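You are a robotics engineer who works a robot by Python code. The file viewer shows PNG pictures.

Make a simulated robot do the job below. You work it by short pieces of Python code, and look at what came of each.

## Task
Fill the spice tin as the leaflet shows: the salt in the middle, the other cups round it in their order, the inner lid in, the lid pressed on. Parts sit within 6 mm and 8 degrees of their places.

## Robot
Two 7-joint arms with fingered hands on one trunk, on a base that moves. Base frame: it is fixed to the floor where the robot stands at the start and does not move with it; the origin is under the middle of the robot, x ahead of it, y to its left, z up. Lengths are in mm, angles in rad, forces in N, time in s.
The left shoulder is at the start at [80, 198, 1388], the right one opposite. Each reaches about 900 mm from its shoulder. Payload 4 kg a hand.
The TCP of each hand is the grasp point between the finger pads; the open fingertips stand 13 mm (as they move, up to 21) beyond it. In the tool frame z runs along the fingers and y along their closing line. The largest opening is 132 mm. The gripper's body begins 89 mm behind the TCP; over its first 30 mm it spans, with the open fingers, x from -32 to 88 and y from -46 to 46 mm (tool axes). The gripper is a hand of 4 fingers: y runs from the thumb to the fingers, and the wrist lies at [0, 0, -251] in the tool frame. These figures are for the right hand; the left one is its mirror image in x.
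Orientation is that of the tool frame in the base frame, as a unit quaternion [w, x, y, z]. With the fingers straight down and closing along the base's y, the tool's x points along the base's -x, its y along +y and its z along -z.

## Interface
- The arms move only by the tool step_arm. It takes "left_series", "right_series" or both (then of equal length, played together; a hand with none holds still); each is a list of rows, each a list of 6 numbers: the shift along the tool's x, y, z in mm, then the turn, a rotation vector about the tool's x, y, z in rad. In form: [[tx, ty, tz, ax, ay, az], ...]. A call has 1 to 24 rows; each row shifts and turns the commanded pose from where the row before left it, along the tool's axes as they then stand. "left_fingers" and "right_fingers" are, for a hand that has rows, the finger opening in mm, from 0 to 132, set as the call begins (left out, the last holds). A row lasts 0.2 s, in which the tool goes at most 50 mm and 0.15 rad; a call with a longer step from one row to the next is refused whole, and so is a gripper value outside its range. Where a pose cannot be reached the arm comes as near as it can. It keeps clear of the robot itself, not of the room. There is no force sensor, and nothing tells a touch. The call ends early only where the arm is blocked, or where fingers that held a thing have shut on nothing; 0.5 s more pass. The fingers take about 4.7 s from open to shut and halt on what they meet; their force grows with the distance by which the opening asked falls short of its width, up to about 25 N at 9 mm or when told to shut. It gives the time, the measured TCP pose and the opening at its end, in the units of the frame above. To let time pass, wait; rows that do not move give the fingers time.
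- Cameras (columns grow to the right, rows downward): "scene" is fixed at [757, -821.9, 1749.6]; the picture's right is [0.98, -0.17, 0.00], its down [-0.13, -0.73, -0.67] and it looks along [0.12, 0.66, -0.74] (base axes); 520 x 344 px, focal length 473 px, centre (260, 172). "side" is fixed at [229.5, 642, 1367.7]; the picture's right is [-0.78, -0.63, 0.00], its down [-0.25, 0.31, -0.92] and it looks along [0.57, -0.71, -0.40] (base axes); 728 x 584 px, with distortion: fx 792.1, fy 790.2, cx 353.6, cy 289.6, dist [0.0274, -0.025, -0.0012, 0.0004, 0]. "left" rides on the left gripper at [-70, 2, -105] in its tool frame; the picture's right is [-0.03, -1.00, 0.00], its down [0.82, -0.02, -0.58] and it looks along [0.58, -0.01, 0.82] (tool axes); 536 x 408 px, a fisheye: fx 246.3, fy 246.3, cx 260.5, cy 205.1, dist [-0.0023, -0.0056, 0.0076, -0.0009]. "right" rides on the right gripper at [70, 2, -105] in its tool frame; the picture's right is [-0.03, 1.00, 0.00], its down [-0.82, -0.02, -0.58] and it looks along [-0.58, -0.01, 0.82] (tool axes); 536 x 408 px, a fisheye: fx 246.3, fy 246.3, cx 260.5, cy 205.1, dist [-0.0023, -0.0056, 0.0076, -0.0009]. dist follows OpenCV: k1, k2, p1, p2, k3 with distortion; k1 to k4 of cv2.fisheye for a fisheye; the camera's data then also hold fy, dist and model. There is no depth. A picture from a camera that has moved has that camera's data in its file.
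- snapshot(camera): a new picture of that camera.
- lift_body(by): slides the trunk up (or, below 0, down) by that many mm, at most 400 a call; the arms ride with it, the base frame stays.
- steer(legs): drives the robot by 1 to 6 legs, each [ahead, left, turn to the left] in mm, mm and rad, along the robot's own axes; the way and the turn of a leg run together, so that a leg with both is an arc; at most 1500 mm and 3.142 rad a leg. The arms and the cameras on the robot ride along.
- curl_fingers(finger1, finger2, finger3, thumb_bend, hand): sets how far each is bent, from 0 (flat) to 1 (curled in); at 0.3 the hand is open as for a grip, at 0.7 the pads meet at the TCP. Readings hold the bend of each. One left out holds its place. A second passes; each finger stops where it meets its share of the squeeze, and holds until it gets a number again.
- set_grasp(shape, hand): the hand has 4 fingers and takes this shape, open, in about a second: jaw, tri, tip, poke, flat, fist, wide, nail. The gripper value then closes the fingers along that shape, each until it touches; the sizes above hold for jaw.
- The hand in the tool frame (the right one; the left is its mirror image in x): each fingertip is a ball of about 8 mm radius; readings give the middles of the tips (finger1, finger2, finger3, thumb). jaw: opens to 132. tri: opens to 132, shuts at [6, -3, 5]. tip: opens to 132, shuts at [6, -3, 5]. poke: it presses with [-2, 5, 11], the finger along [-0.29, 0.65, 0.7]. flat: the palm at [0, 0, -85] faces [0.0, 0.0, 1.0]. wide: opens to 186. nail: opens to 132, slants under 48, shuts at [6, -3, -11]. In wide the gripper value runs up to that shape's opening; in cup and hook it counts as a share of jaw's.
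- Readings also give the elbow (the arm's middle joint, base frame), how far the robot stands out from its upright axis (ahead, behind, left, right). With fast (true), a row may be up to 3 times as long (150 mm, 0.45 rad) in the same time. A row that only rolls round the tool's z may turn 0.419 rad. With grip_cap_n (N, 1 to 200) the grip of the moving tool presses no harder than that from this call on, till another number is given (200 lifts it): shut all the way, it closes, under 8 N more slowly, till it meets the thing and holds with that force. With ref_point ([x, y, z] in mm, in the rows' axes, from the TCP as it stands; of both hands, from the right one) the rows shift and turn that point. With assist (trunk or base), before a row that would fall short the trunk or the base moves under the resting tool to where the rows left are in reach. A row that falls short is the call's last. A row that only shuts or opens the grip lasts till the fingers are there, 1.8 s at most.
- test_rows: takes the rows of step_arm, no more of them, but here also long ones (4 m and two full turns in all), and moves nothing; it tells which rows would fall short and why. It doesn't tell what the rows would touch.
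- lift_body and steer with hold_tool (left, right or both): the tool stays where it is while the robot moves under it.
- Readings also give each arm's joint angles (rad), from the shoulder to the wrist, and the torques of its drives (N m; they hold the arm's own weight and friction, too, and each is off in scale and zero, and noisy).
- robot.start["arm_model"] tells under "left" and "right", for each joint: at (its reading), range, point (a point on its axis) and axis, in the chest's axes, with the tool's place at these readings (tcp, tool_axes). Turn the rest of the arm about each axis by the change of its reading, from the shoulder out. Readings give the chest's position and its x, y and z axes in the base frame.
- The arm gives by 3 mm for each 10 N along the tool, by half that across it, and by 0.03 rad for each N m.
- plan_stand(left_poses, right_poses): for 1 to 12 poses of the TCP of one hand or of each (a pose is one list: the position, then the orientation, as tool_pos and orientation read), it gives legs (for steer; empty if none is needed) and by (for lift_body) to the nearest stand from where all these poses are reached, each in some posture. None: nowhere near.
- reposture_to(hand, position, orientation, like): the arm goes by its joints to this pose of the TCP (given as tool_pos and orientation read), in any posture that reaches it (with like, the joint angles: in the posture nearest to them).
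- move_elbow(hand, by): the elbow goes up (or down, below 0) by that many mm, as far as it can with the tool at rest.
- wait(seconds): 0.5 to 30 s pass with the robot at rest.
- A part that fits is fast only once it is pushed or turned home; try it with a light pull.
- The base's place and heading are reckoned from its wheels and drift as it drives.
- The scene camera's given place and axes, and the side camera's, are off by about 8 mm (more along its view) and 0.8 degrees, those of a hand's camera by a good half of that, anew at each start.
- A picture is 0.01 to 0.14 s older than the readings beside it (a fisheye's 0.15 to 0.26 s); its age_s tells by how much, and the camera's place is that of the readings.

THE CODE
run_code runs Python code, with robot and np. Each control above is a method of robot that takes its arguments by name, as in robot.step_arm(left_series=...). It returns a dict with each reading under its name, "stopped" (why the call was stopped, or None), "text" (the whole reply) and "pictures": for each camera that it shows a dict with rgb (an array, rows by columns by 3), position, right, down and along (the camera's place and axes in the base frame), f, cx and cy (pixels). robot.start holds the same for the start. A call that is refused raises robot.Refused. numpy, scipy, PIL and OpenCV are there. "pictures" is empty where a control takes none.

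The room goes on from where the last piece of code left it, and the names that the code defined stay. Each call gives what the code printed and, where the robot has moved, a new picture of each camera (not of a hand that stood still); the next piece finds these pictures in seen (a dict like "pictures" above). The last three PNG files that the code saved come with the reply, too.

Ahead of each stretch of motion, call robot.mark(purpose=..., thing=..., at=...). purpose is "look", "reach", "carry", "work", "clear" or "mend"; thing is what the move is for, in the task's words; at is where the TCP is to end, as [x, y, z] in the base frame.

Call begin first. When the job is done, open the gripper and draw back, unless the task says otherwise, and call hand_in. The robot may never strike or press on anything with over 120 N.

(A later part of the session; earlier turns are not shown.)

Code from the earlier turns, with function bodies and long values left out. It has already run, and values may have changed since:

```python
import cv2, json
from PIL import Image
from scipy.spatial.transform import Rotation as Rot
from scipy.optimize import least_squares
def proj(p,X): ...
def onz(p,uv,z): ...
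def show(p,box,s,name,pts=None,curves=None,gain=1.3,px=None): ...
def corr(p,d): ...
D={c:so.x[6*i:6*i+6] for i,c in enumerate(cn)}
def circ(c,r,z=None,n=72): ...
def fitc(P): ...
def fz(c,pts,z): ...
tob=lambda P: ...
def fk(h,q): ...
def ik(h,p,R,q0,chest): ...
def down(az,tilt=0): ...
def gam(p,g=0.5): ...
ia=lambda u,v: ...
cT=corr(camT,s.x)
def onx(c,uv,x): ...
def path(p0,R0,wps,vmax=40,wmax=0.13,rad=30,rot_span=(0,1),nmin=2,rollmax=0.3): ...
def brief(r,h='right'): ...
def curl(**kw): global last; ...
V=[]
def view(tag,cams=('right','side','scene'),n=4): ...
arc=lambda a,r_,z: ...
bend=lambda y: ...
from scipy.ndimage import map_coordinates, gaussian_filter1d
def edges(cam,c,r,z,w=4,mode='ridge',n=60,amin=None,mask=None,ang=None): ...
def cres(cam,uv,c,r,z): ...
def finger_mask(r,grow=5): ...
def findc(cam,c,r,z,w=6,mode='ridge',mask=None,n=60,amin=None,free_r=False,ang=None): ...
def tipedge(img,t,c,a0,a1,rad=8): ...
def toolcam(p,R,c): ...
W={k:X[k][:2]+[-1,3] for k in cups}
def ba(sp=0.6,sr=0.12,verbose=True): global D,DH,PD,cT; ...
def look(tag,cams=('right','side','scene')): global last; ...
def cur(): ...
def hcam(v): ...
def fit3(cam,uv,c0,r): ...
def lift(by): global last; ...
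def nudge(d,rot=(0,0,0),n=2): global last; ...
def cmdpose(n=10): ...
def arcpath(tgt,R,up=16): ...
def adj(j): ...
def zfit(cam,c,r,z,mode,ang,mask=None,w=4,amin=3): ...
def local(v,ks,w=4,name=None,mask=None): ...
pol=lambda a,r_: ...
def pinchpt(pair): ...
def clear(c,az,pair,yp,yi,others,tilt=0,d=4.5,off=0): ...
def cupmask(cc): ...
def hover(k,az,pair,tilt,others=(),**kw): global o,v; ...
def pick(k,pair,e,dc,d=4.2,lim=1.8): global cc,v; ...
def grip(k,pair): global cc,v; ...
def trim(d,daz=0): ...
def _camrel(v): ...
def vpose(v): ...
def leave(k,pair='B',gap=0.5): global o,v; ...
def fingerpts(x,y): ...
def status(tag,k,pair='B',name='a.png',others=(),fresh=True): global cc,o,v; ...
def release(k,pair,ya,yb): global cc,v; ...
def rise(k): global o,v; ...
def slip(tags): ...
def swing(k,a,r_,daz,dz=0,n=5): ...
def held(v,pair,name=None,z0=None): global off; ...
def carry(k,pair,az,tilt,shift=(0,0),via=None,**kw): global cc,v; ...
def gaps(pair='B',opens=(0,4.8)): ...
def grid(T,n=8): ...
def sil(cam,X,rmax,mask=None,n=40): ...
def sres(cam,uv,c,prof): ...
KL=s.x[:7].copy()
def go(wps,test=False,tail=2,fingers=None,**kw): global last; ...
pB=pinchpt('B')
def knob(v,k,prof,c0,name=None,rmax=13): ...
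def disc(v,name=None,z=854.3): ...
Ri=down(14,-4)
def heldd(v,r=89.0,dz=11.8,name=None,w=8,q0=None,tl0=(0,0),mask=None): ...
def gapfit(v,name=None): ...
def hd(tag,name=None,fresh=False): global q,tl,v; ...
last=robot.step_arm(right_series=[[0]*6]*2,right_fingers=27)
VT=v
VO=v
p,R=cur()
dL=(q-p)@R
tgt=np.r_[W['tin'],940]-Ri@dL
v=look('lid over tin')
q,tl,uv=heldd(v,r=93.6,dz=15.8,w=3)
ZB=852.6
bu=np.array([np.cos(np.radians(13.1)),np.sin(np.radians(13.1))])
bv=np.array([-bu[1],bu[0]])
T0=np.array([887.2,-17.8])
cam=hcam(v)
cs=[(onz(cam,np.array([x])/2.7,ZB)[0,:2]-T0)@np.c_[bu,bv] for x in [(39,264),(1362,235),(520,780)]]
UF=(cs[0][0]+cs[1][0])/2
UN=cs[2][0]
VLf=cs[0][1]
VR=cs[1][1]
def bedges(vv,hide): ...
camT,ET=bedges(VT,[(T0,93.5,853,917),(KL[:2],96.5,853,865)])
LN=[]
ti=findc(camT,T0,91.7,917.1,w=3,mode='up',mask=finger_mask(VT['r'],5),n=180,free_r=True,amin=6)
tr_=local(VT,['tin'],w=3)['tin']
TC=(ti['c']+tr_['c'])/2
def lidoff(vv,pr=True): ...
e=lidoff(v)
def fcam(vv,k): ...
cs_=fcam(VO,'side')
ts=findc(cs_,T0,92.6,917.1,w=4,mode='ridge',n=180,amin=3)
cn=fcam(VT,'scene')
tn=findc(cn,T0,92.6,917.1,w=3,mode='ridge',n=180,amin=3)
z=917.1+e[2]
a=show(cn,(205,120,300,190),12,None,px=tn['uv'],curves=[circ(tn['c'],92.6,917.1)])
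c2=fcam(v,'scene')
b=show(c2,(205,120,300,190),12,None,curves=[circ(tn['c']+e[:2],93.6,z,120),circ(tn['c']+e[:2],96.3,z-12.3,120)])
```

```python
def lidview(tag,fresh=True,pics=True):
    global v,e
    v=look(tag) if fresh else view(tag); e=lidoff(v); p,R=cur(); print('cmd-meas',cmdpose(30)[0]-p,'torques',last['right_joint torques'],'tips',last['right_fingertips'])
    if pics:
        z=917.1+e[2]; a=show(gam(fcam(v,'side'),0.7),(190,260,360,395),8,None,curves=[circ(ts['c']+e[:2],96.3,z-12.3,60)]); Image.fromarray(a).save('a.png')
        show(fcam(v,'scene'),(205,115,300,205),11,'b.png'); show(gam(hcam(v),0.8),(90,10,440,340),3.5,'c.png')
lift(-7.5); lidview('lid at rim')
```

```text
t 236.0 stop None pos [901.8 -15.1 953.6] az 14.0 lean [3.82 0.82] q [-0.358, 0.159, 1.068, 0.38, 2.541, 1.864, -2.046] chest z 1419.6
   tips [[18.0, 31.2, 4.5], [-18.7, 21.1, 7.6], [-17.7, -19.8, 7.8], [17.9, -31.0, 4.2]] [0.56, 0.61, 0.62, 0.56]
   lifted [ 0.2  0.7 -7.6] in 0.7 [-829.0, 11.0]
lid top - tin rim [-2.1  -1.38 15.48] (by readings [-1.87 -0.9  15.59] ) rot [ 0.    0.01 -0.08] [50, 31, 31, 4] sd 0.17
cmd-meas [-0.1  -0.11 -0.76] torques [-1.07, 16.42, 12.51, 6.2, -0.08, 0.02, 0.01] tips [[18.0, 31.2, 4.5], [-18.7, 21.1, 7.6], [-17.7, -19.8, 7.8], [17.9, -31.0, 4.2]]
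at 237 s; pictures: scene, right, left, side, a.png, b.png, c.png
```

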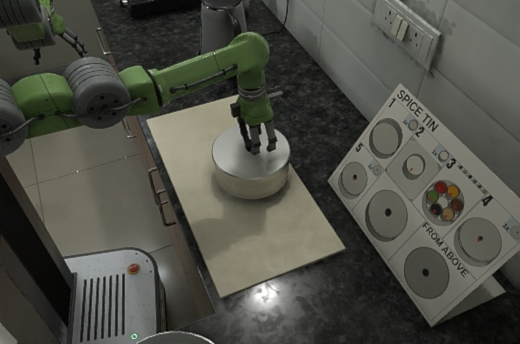

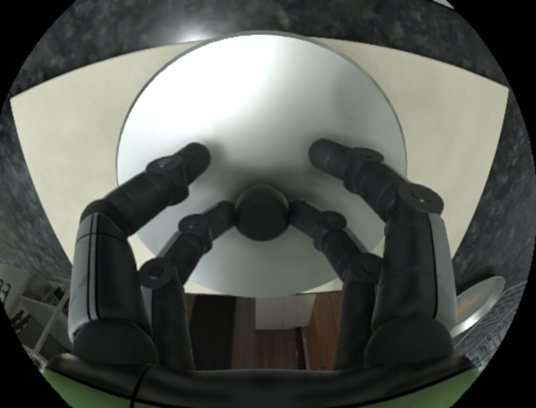

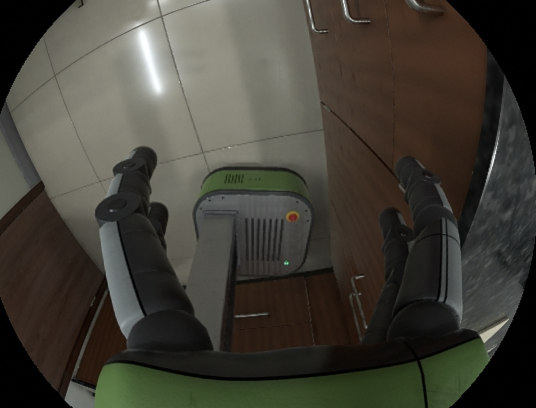

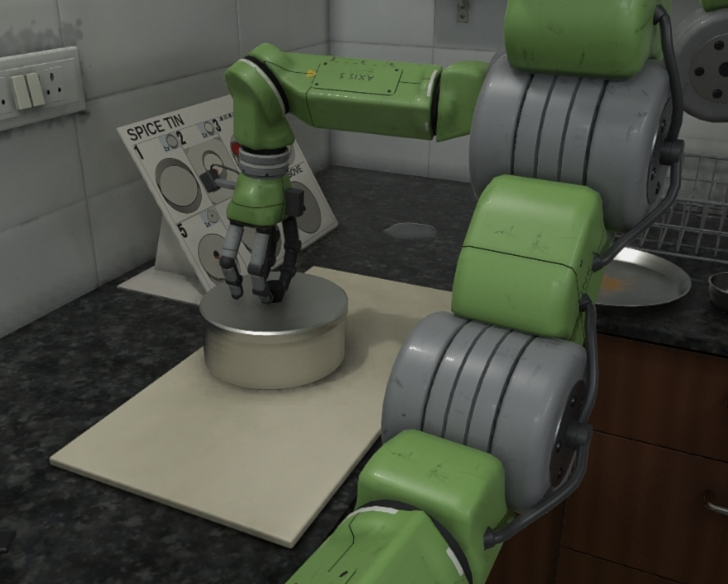

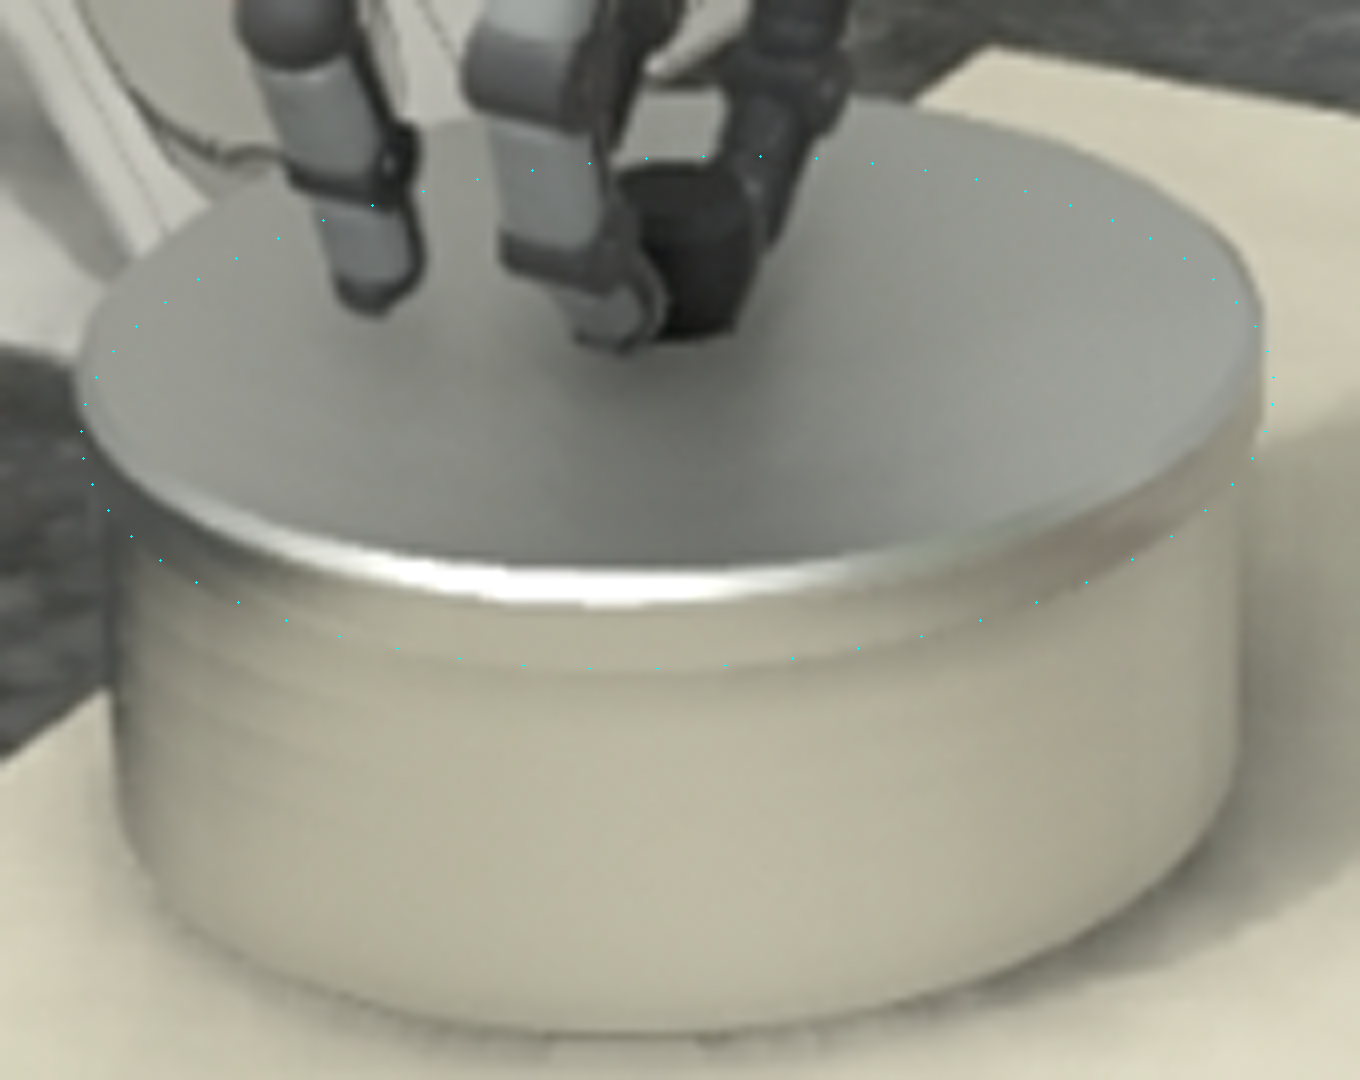

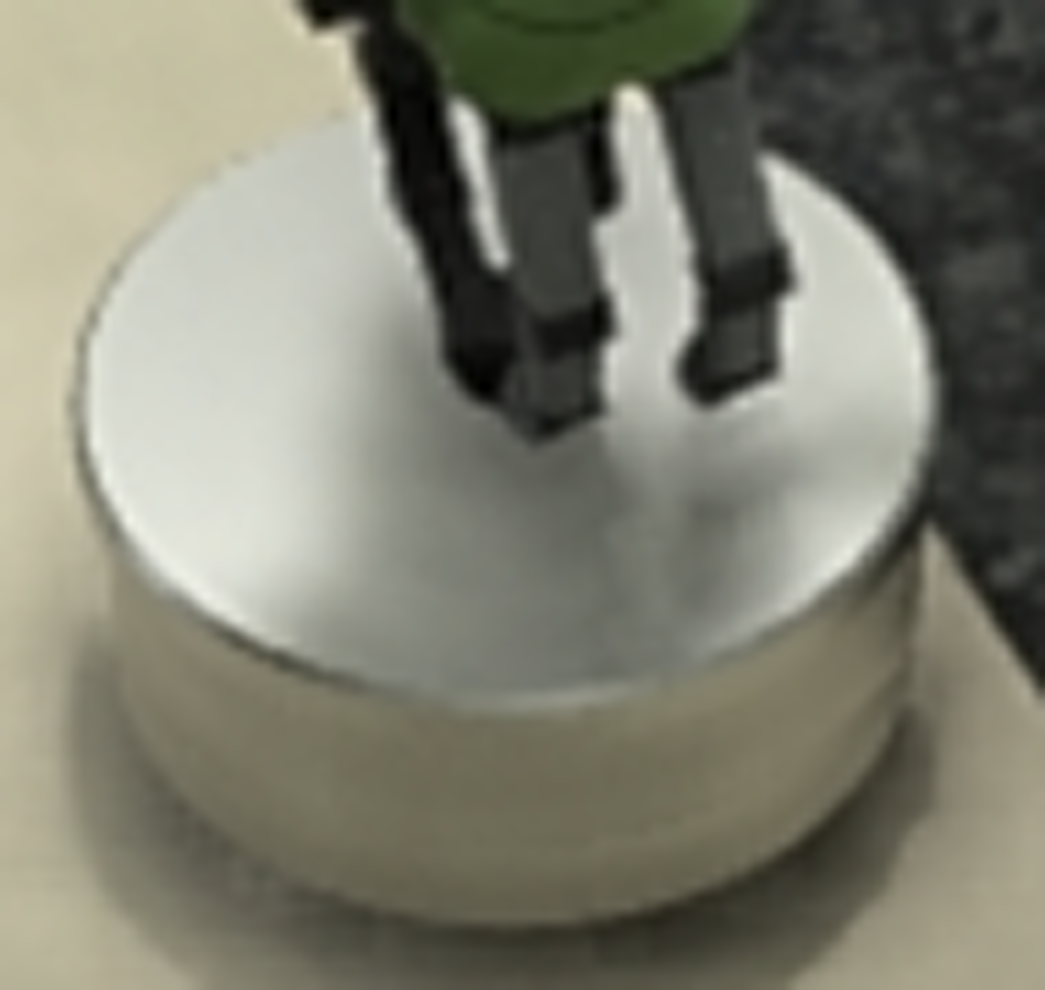

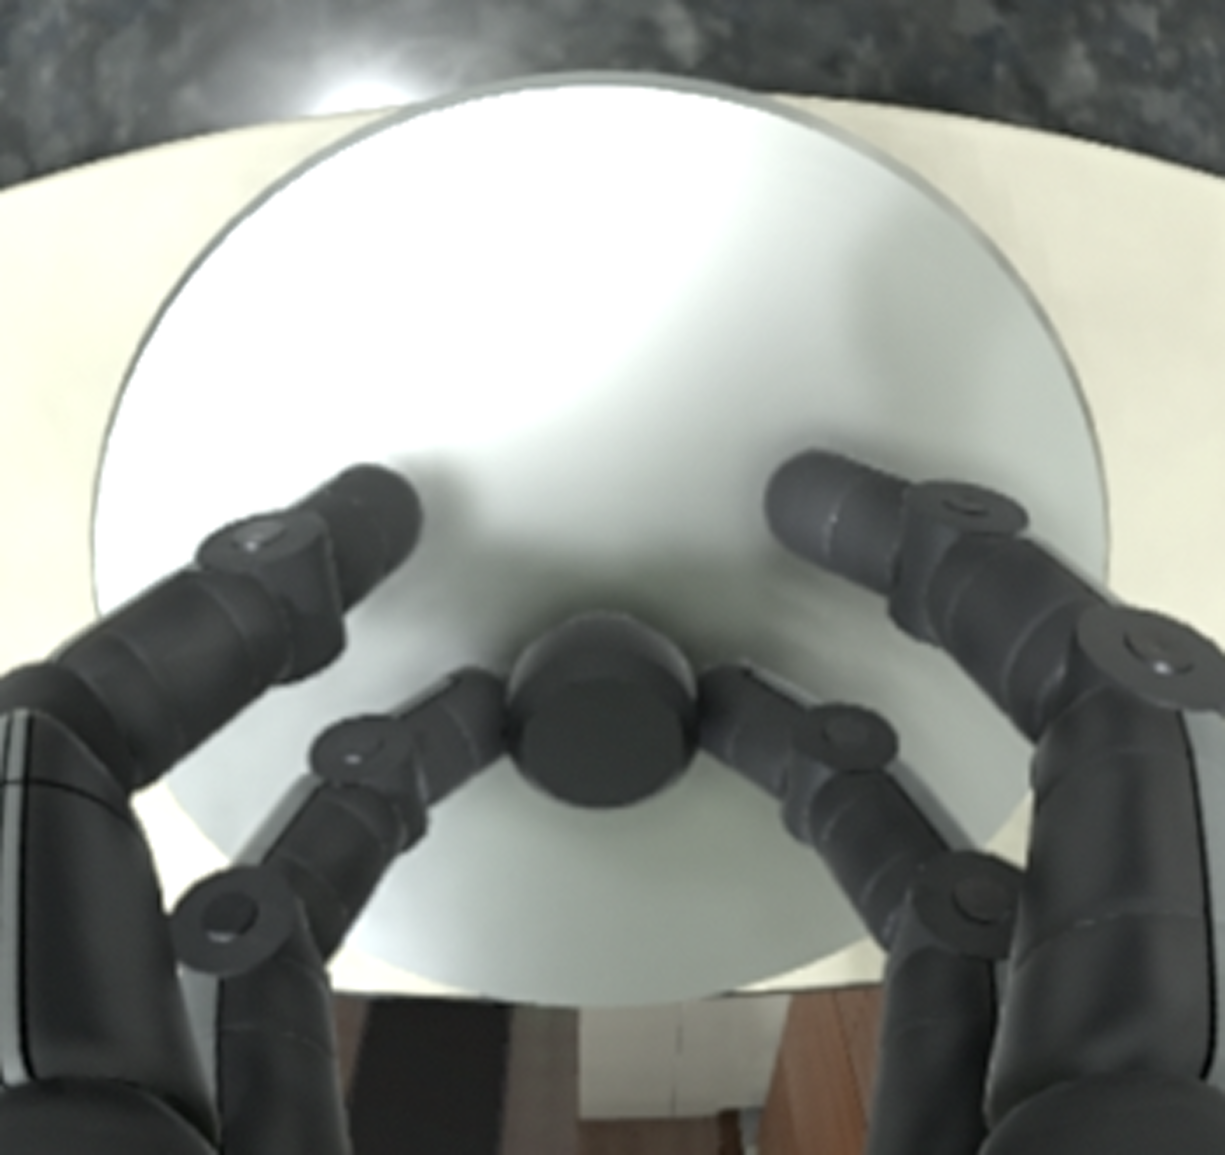

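```python
def sidelat(vv,z):
    "sideways offset of the lid from the tin in the side camera (toward azimuth 45)"
    c=fcam(vv,'side'); uv=np.r_[edges(c,ts['c'],96,z-2.7,5,'abs',10,4,None,(20,38)),edges(c,ts['c'],96,z-4,5,'up',12,4,None,(222,245))]
    w_=np.array([np.cos(np.radians(45)),np.sin(np.radians(45))])
    s=least_squares(lambda x:sres(c,uv,ts['c']+x[0]*w_,[(x[1]-2.6,z),(x[1],z-2.7),(x[1],z-12.3)]),[0,96],loss='cauchy',f_scale=0.3); print('side: lateral %.2f r %.2f n %d sd %.2f'%(*s.x,len(uv),np.std(s.fun)),'hand says %.2f'%(e[:2]@w_))
sidelat(v,917.1+e[2])
nudge([1.7,1.1,0],n=2); lidview('lid at rim 2'); sidelat(v,917.1+e[2])
```

```text
side: lateral -1.44 r 96.76 n 21 sd 0.37 hand says -2.46
t 237.8 stop None pos [902.1 -15.3 955.6] az 14.0 lean [3.91 1.06] q [-0.358, 0.164, 1.063, 0.38, 2.543, 1.862, -2.046] chest z 1419.8
   tips [[18.0, 31.2, 4.5], [-18.7, 21.1, 7.6], [-17.7, -19.8, 7.8], [17.9, -31.0, 4.2]] [0.56, 0.61, 0.62, 0.56]
   nudged [0.4 0.  1.9] of [1.7 1.1 0. ]
lid top - tin rim [-1.14 -1.07 15.59] (by readings [-1.91 -1.09 15.68] ) rot [ 0.    0.01 -0.11] [50, 31, 31, 4] sd 0.21
cmd-meas [ 1.85  1.16 -0.88] torques [-0.99, 15.91, 12.84, 6.18, -0.07, 0.0, 0.02] tips [[18.0, 31.2, 4.5], [-18.7, 21.1, 7.6], [-17.7, -19.8, 7.8], [17.9, -31.0, 4.2]]
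side: lateral -0.37 r 96.84 n 20 sd 0.33 hand says -1.56
at 238 s; pictures: scene, side, a.png, b.png, c.png
```

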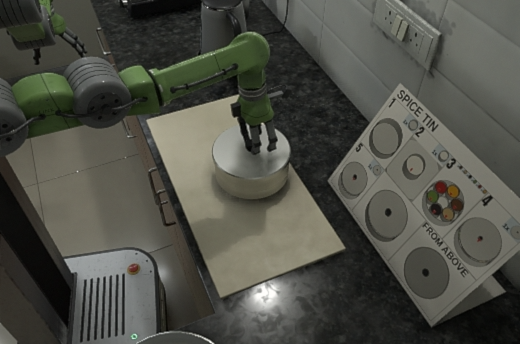

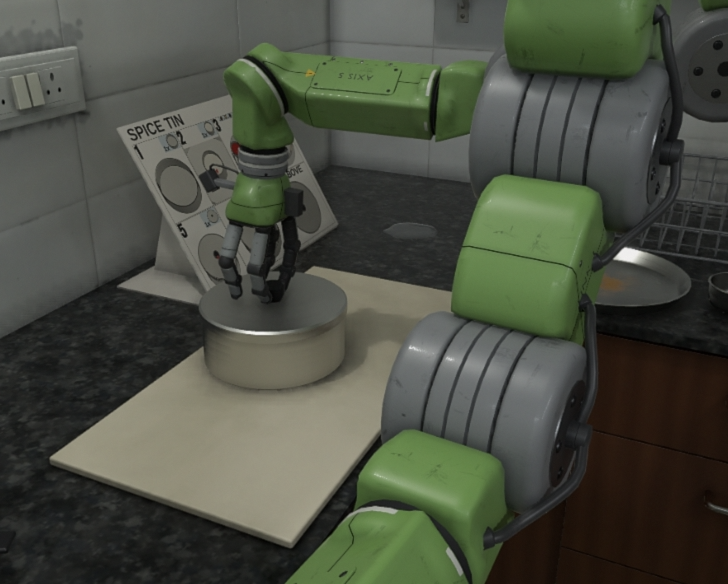

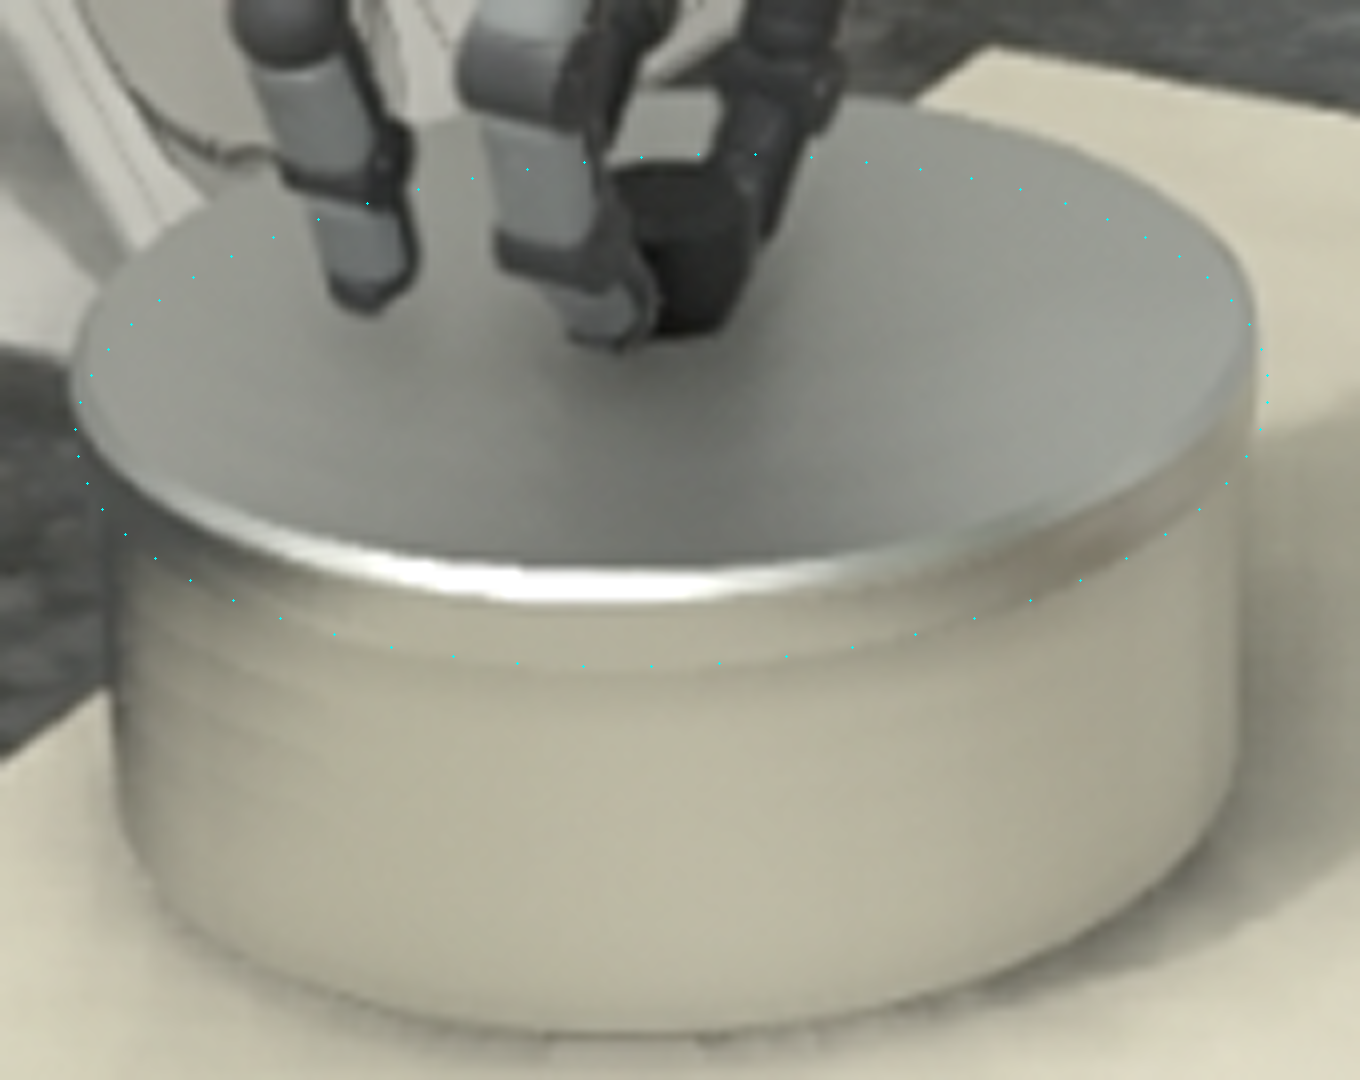

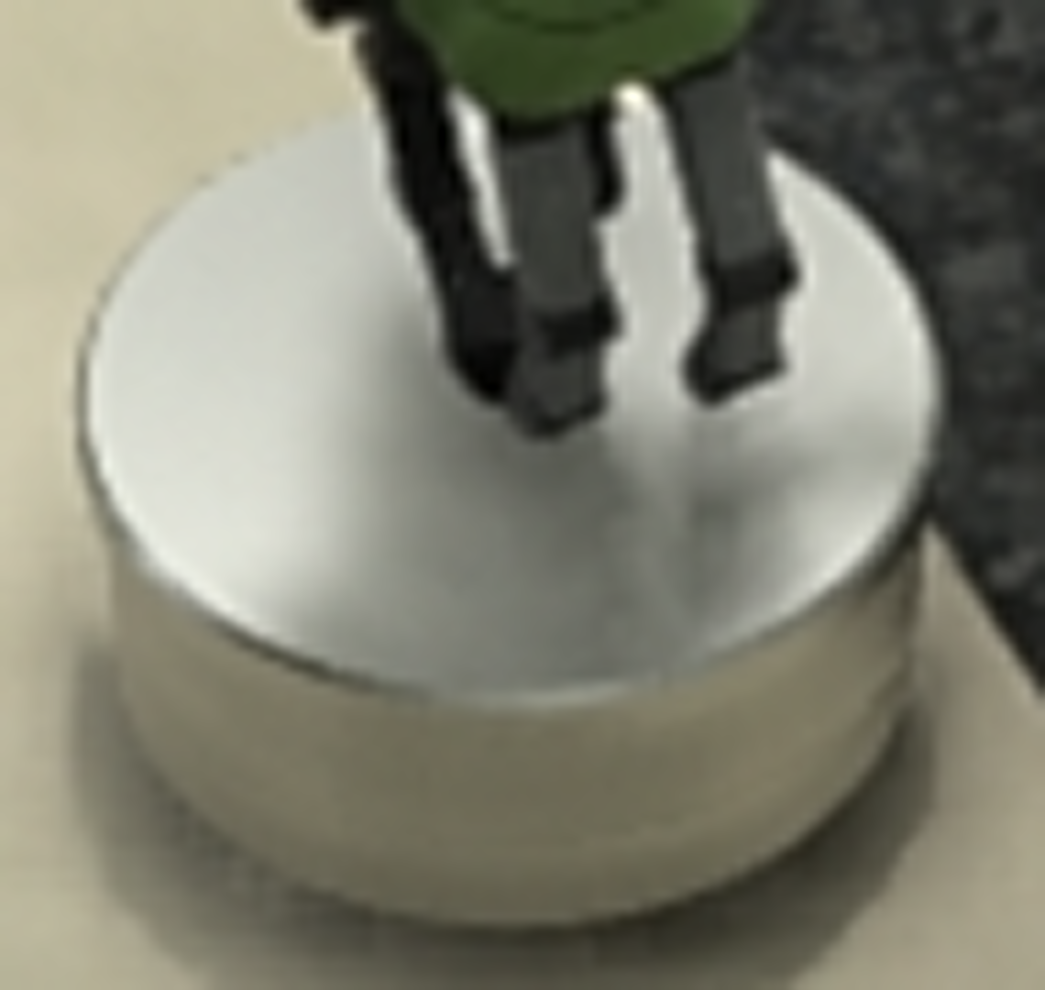

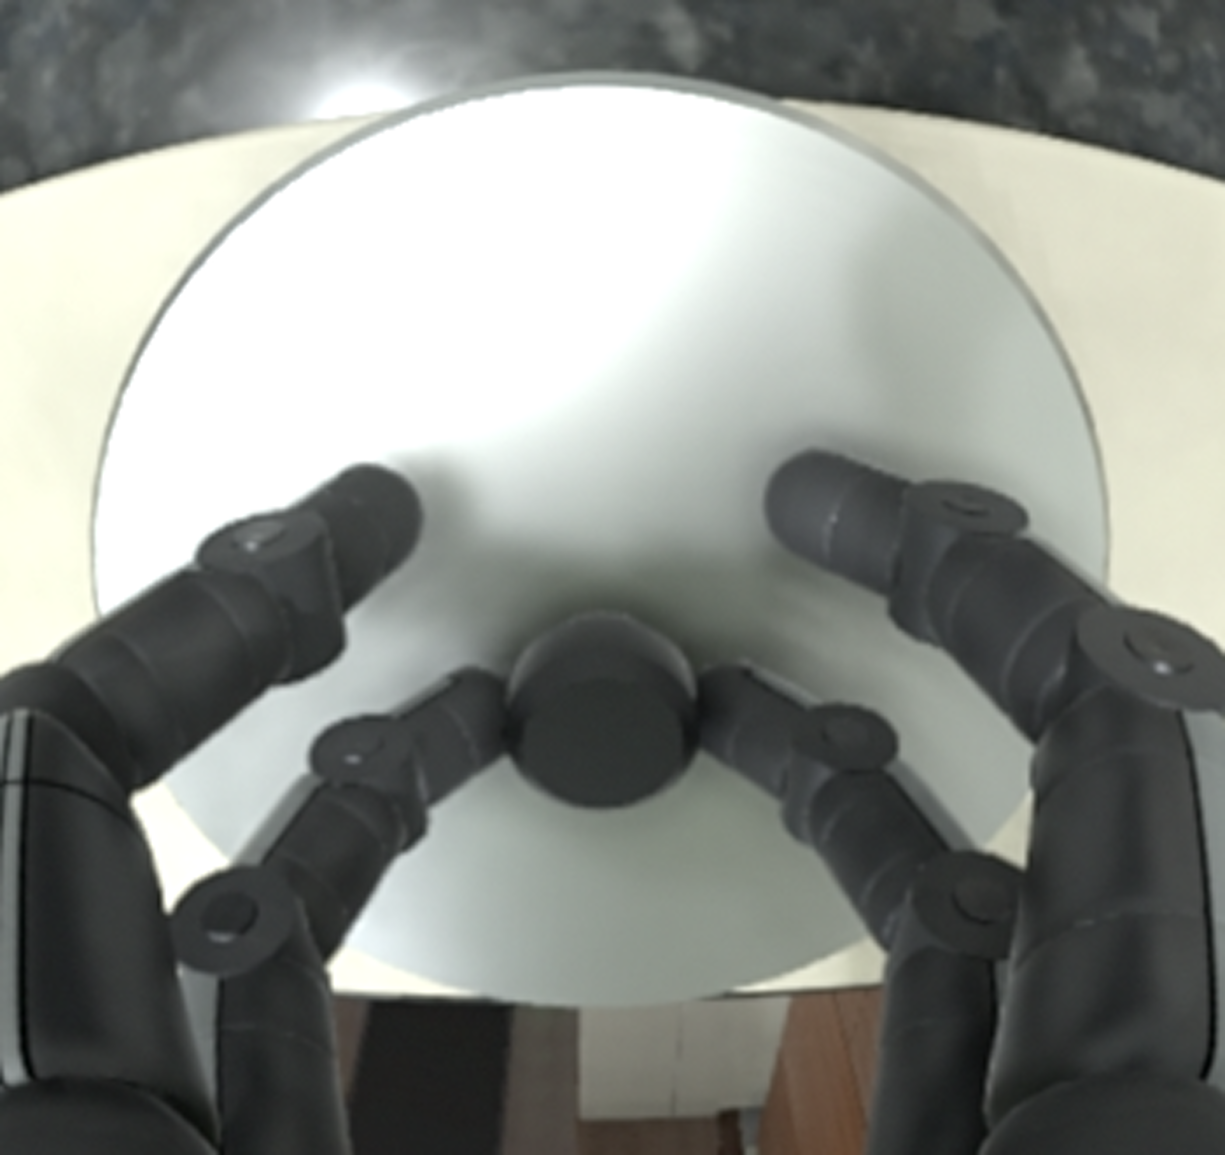

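```python
def inhand(vv,ref):
    "shift and tilt of the lid in the hand since the view ref, by its top edge"
    out=[]
    for x in (ref,vv):
        c=toolcam(np.zeros(3),Ri,cT); c['rgb']=x['right']['rgb']; q0=Ri@dL; m=finger_mask(x['r'],6); q,tl=q0,np.zeros(2)
        for ww in (5,2.5,1.5):
            n=np.r_[np.tan(np.radians(tl)),1]; Q=Rot.align_vectors([n/np.linalg.norm(n)],[[0,0,1]])[0].as_matrix(); c2=dict(c); c2['position']=(c['position']-q)@Q
            for k in ('right','down','along'): c2[k]=c[k]@Q
            uv=np.r_[edges(c2,[0,0],93.6,0,ww,'dn',70,4,m,(14-80,14+80)),edges(c2,[0,0],93.6,0,ww,'up',50,5,m,(194-60,194+60))]; q,tl,sd_=fit3(c,uv,q,93.6)
        out.append((q,tl,sd_,len(uv)))
    print('in hand: moved',out[1][0]-out[0][0],'tilt',out[1][1],'was',out[0][1],'sd %.2f %.2f'%(out[0][2],out[1][2]),out[1][3]); return out[1][0]-out[0][0],out[1][1]-out[0][1]
VR0=v
nudge([0,0,-6],n=5); lidview('lid on 1'); sidelat(v,917.1+e[2]); inhand(v,VR0)
```

```text
t 239.6 stop None pos [903.6 -14.3 949. ] az 14.0 lean [3.91 1.06] q [-0.358, 0.173, 1.044, 0.379, 2.55, 1.847, -2.037] chest z 1419.8
   tips [[18.0, 31.2, 4.5], [-18.7, 21.1, 7.6], [-17.7, -19.8, 7.8], [17.9, -31.0, 4.2]] [0.56, 0.61, 0.62, 0.56]
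   nudged [ 1.5  1.  -6.4] of [ 0  0 -6]
lid top - tin rim [-0.45 -0.35 10.58] (by readings [-0.46 -0.91  9.73] ) rot [ 0.01  0.   -0.14] [48, 30, 30, 9] sd 0.25
cmd-meas [ 0.23  1.   -0.9 ] torques [-0.83, 16.07, 12.89, 6.21, -0.06, -0.04, 0.03] tips [[18.0, 31.2, 4.5], [-18.7, 21.1, 7.6], [-17.7, -19.8, 7.8], [17.9, -31.0, 4.2]]
side: lateral 0.35 r 96.83 n 20 sd 0.36 hand says -0.56
in hand: moved [ 0.    0.02 -0.03] tilt [ 0.09 -0.28] was [ 0.1 -0.3] sd 0.12 0.30 90
at 240 s; pictures: scene, right, side, a.png, b.png, c.png
```

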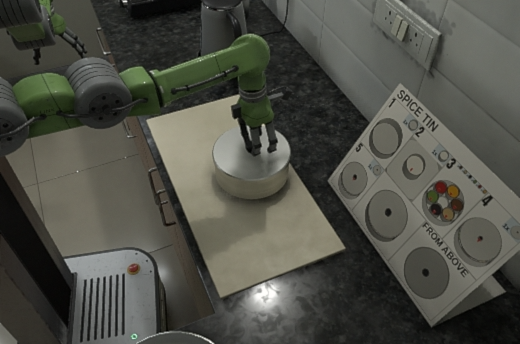

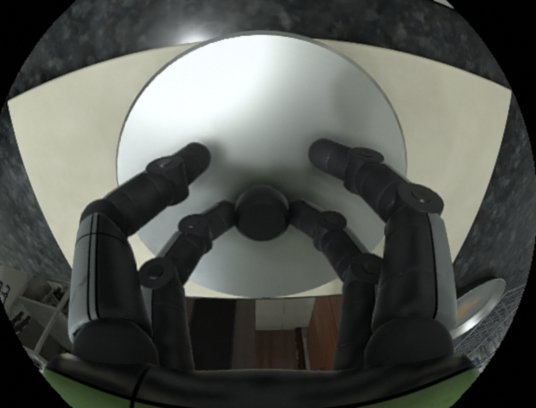

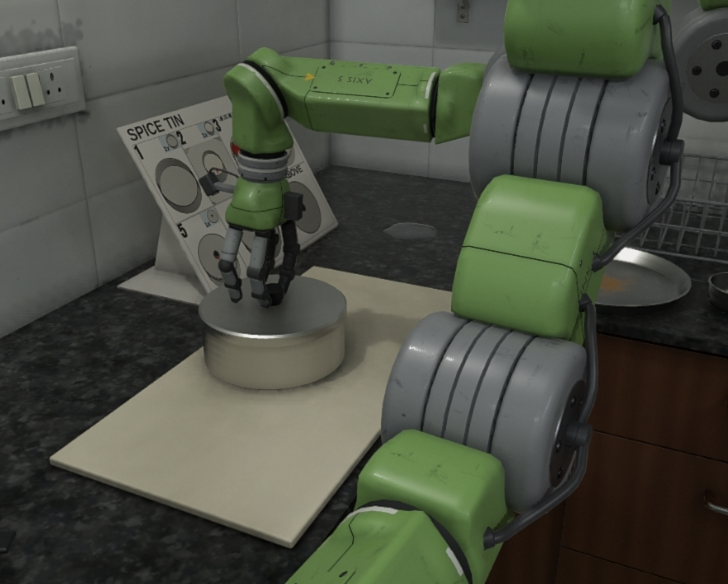

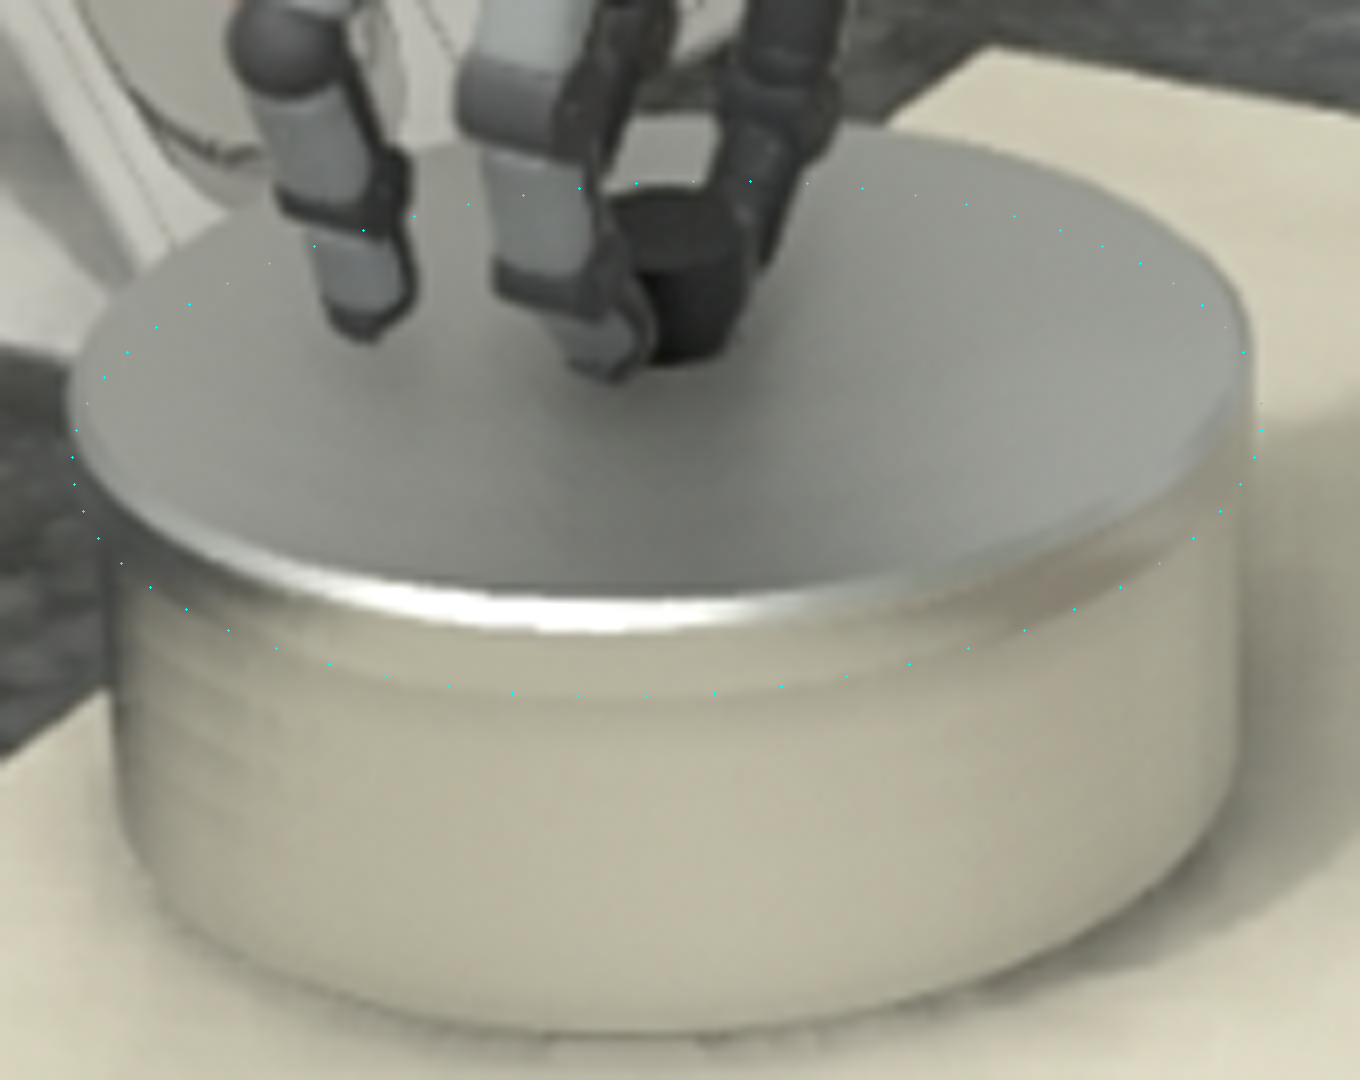

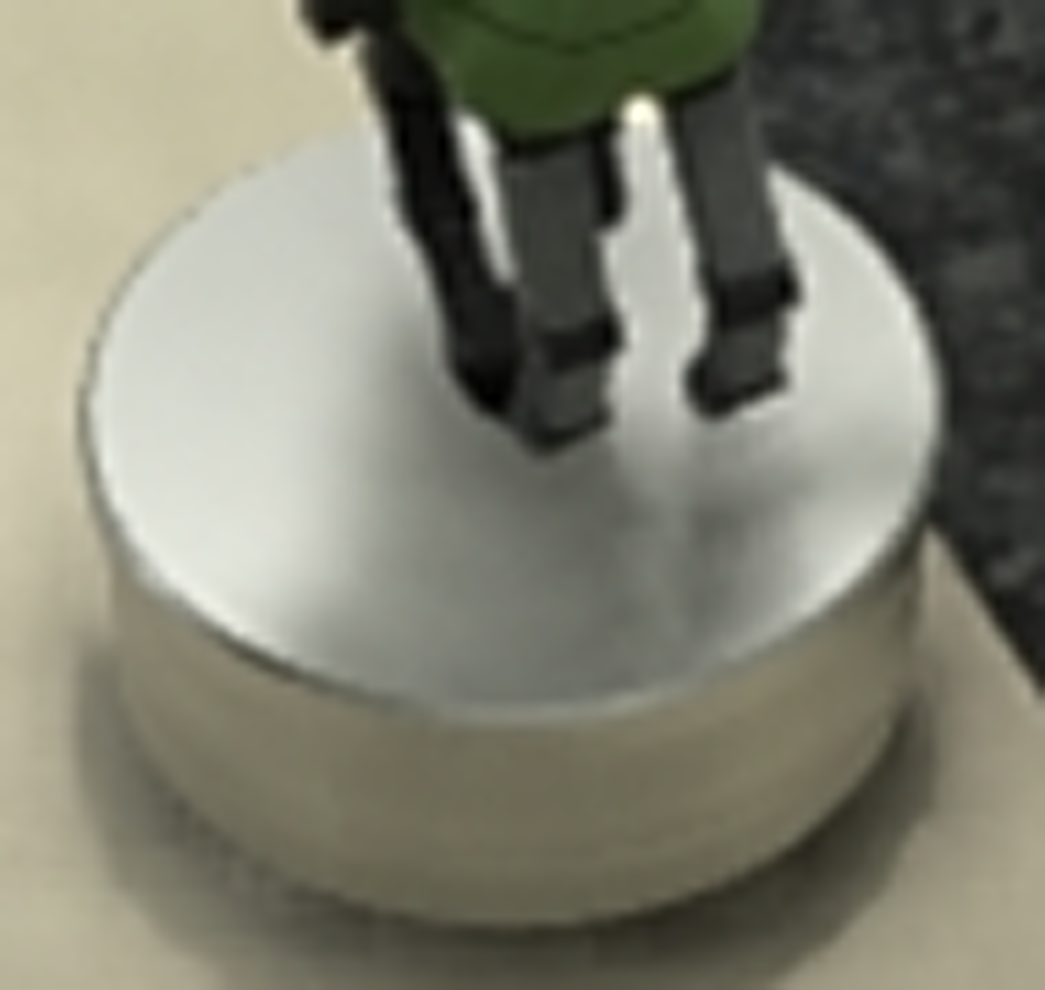

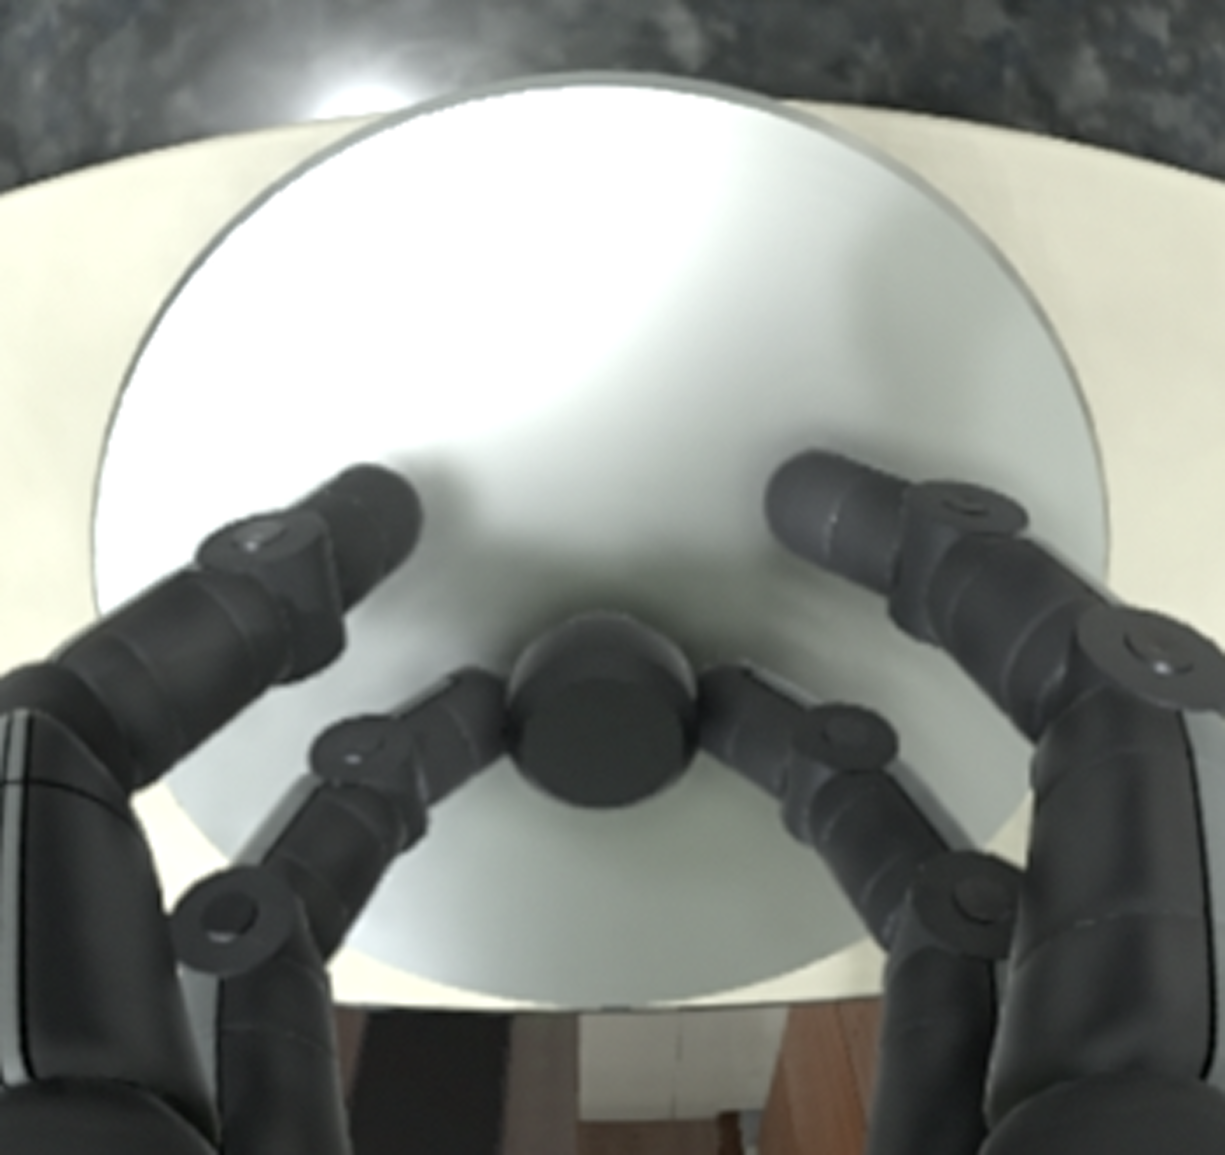

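```python
AM=robot.start['arm_model']['right']; print(AM)
```

```text
{'at': [0.19618, -0.66392, 1.22679, 1.4769, 1.91899, 2.78258, 0.15202], 'range': [[-1.8675, 1.8675], [-1.15192, 2.16421], [-0.45379, 1.65806], [0.03491, 2.56563], [-2.86234, 2.86234], [-2.86234, 2.86234], [-3.00197, 3.00197]], 'point': [[78.3, -197.1, 100.3], [78.5, -197.1, 0.3], [-22.9, -177.0, -132.1], [95.0, -200.4, -254.8], [196.4, -220.6, -242.6], [377.8, -256.6, -148.6], [377.9, -256.7, -218.6]], 'axis': [[0.0011, -0.0003, -1.0], [-0.195, -0.9808, 0.0001], [-0.195, -0.9808, 0.0001], [-0.195, -0.9808, 0.0001], [0.8743, -0.1738, 0.4531], [0.8567, 0.1309, -0.499], [0.0014, -0.0003, -1.0]], 'slides': [False, False, False, False, False, False, False], 'tcp': [378.2, -256.7, -400.0], 'tool_axes': [[-1.0, 0.0001, -0.0014], [0.0001, 1.0, -0.0003], [0.0014, -0.0003, -1.0]]}
at 240 s; pictures: none, as the robot has not moved
```

```python
def jac(r):
    dq=np.array(r['right_joint angles'])-AM['at']; Q=np.eye(3); t=np.zeros(3); ax=[];pt=[]
    for i in range(7):
        a=Q@np.array(AM['axis'][i]); P=Q@np.array(AM['point'][i])+t; ax.append(a); pt.append(P)
        Rr=Rot.from_rotvec(a/np.linalg.norm(a)*dq[i]).as_matrix(); t=Rr@(t-P)+P; Q=Rr@Q
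    tcp=Q@np.array(AM['tcp'])+t; X=tcp+Q@np.array(AM['tool_axes']).T@pB; Cx=np.array(r['chest axes']).T
    return np.array([Cx@np.cross(a,(X-P)/1000) for a,P in zip(ax,pt)]),Cx@tcp+r['chest position']
J,tc=jac(last); print(J,tc,last['right_tool_pos'])
TQ=np.mean([x['r']['right_joint torques'] for x in V[-4:]],0)
def force():
    J,_=jac(last); d=np.array(last['right_joint torques'])-TQ; w=np.array([1,1,1,1.5,3,3,1]); F=-np.linalg.lstsq(J*w[:,None],d*w,rcond=None)[0]; print('force on the hand ~',F); return F
p,R=cur(); robot.mark(purpose='work',thing='lid',at=(p+[0,0,-9]).tolist())
nudge([0,0,-9],n=6); lidview('lid on 2'); sidelat(v,917.1+e[2]); mv,dt=inhand(v,VR0); F=force(); print('lid top above rim',e[2]+mv[2])
```

```text
[[ 0.18 -0.47  0.  ]
 [ 0.45  0.17  0.5 ]
 [ 0.29  0.11  0.48]
 [ 0.27  0.1   0.31]
 [-0.09  0.24 -0.  ]
 [-0.22  0.06  0.  ]
 [-0.    0.02 -0.  ]] [902.04 -15.01 949.86] [903.5, -14.4, 949.0]
t 241.6 stop None pos [902.9 -13.7 942.3] az 14.0 lean [3.92 0.94] q [-0.36, 0.185, 1.014, 0.379, 2.56, 1.822, -2.026] chest z 1420.3
   tips [[18.0, 31.2, 4.5], [-18.7, 21.1, 7.6], [-17.7, -19.8, 7.8], [17.9, -31.0, 4.2]] [0.56, 0.61, 0.62, 0.56]
   nudged [-0.6  0.7 -6.7] of [ 0  0 -9]
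lid top - tin rim [-0.34  0.38  3.22] (by readings [-0.79 -0.26  3.16] ) rot [ 0.01 -0.   -0.16] [48, 30, 30, 16] sd 0.28
cmd-meas [ 0.62  0.2  -3.4 ] torques [-1.35, 13.71, 10.33, 4.87, 0.04, -0.12, 0.03] tips [[18.0, 31.2, 4.5], [-18.7, 21.1, 7.6], [-17.7, -19.8, 7.8], [17.9, -31.0, 4.2]]
side: lateral 0.79 r 97.21 n 22 sd 0.73 hand says 0.03
in hand: moved [-0.08 -0.15  1.03] tilt [ 0.01 -0.3 ] was [ 0.1 -0.3] sd 0.12 0.10 92
force on the hand ~ [-0.74 -0.83  5.53]
lid top above rim 4.253450630677957
at 242 s; pictures: scene, right, side, a.png, b.png, c.png
```

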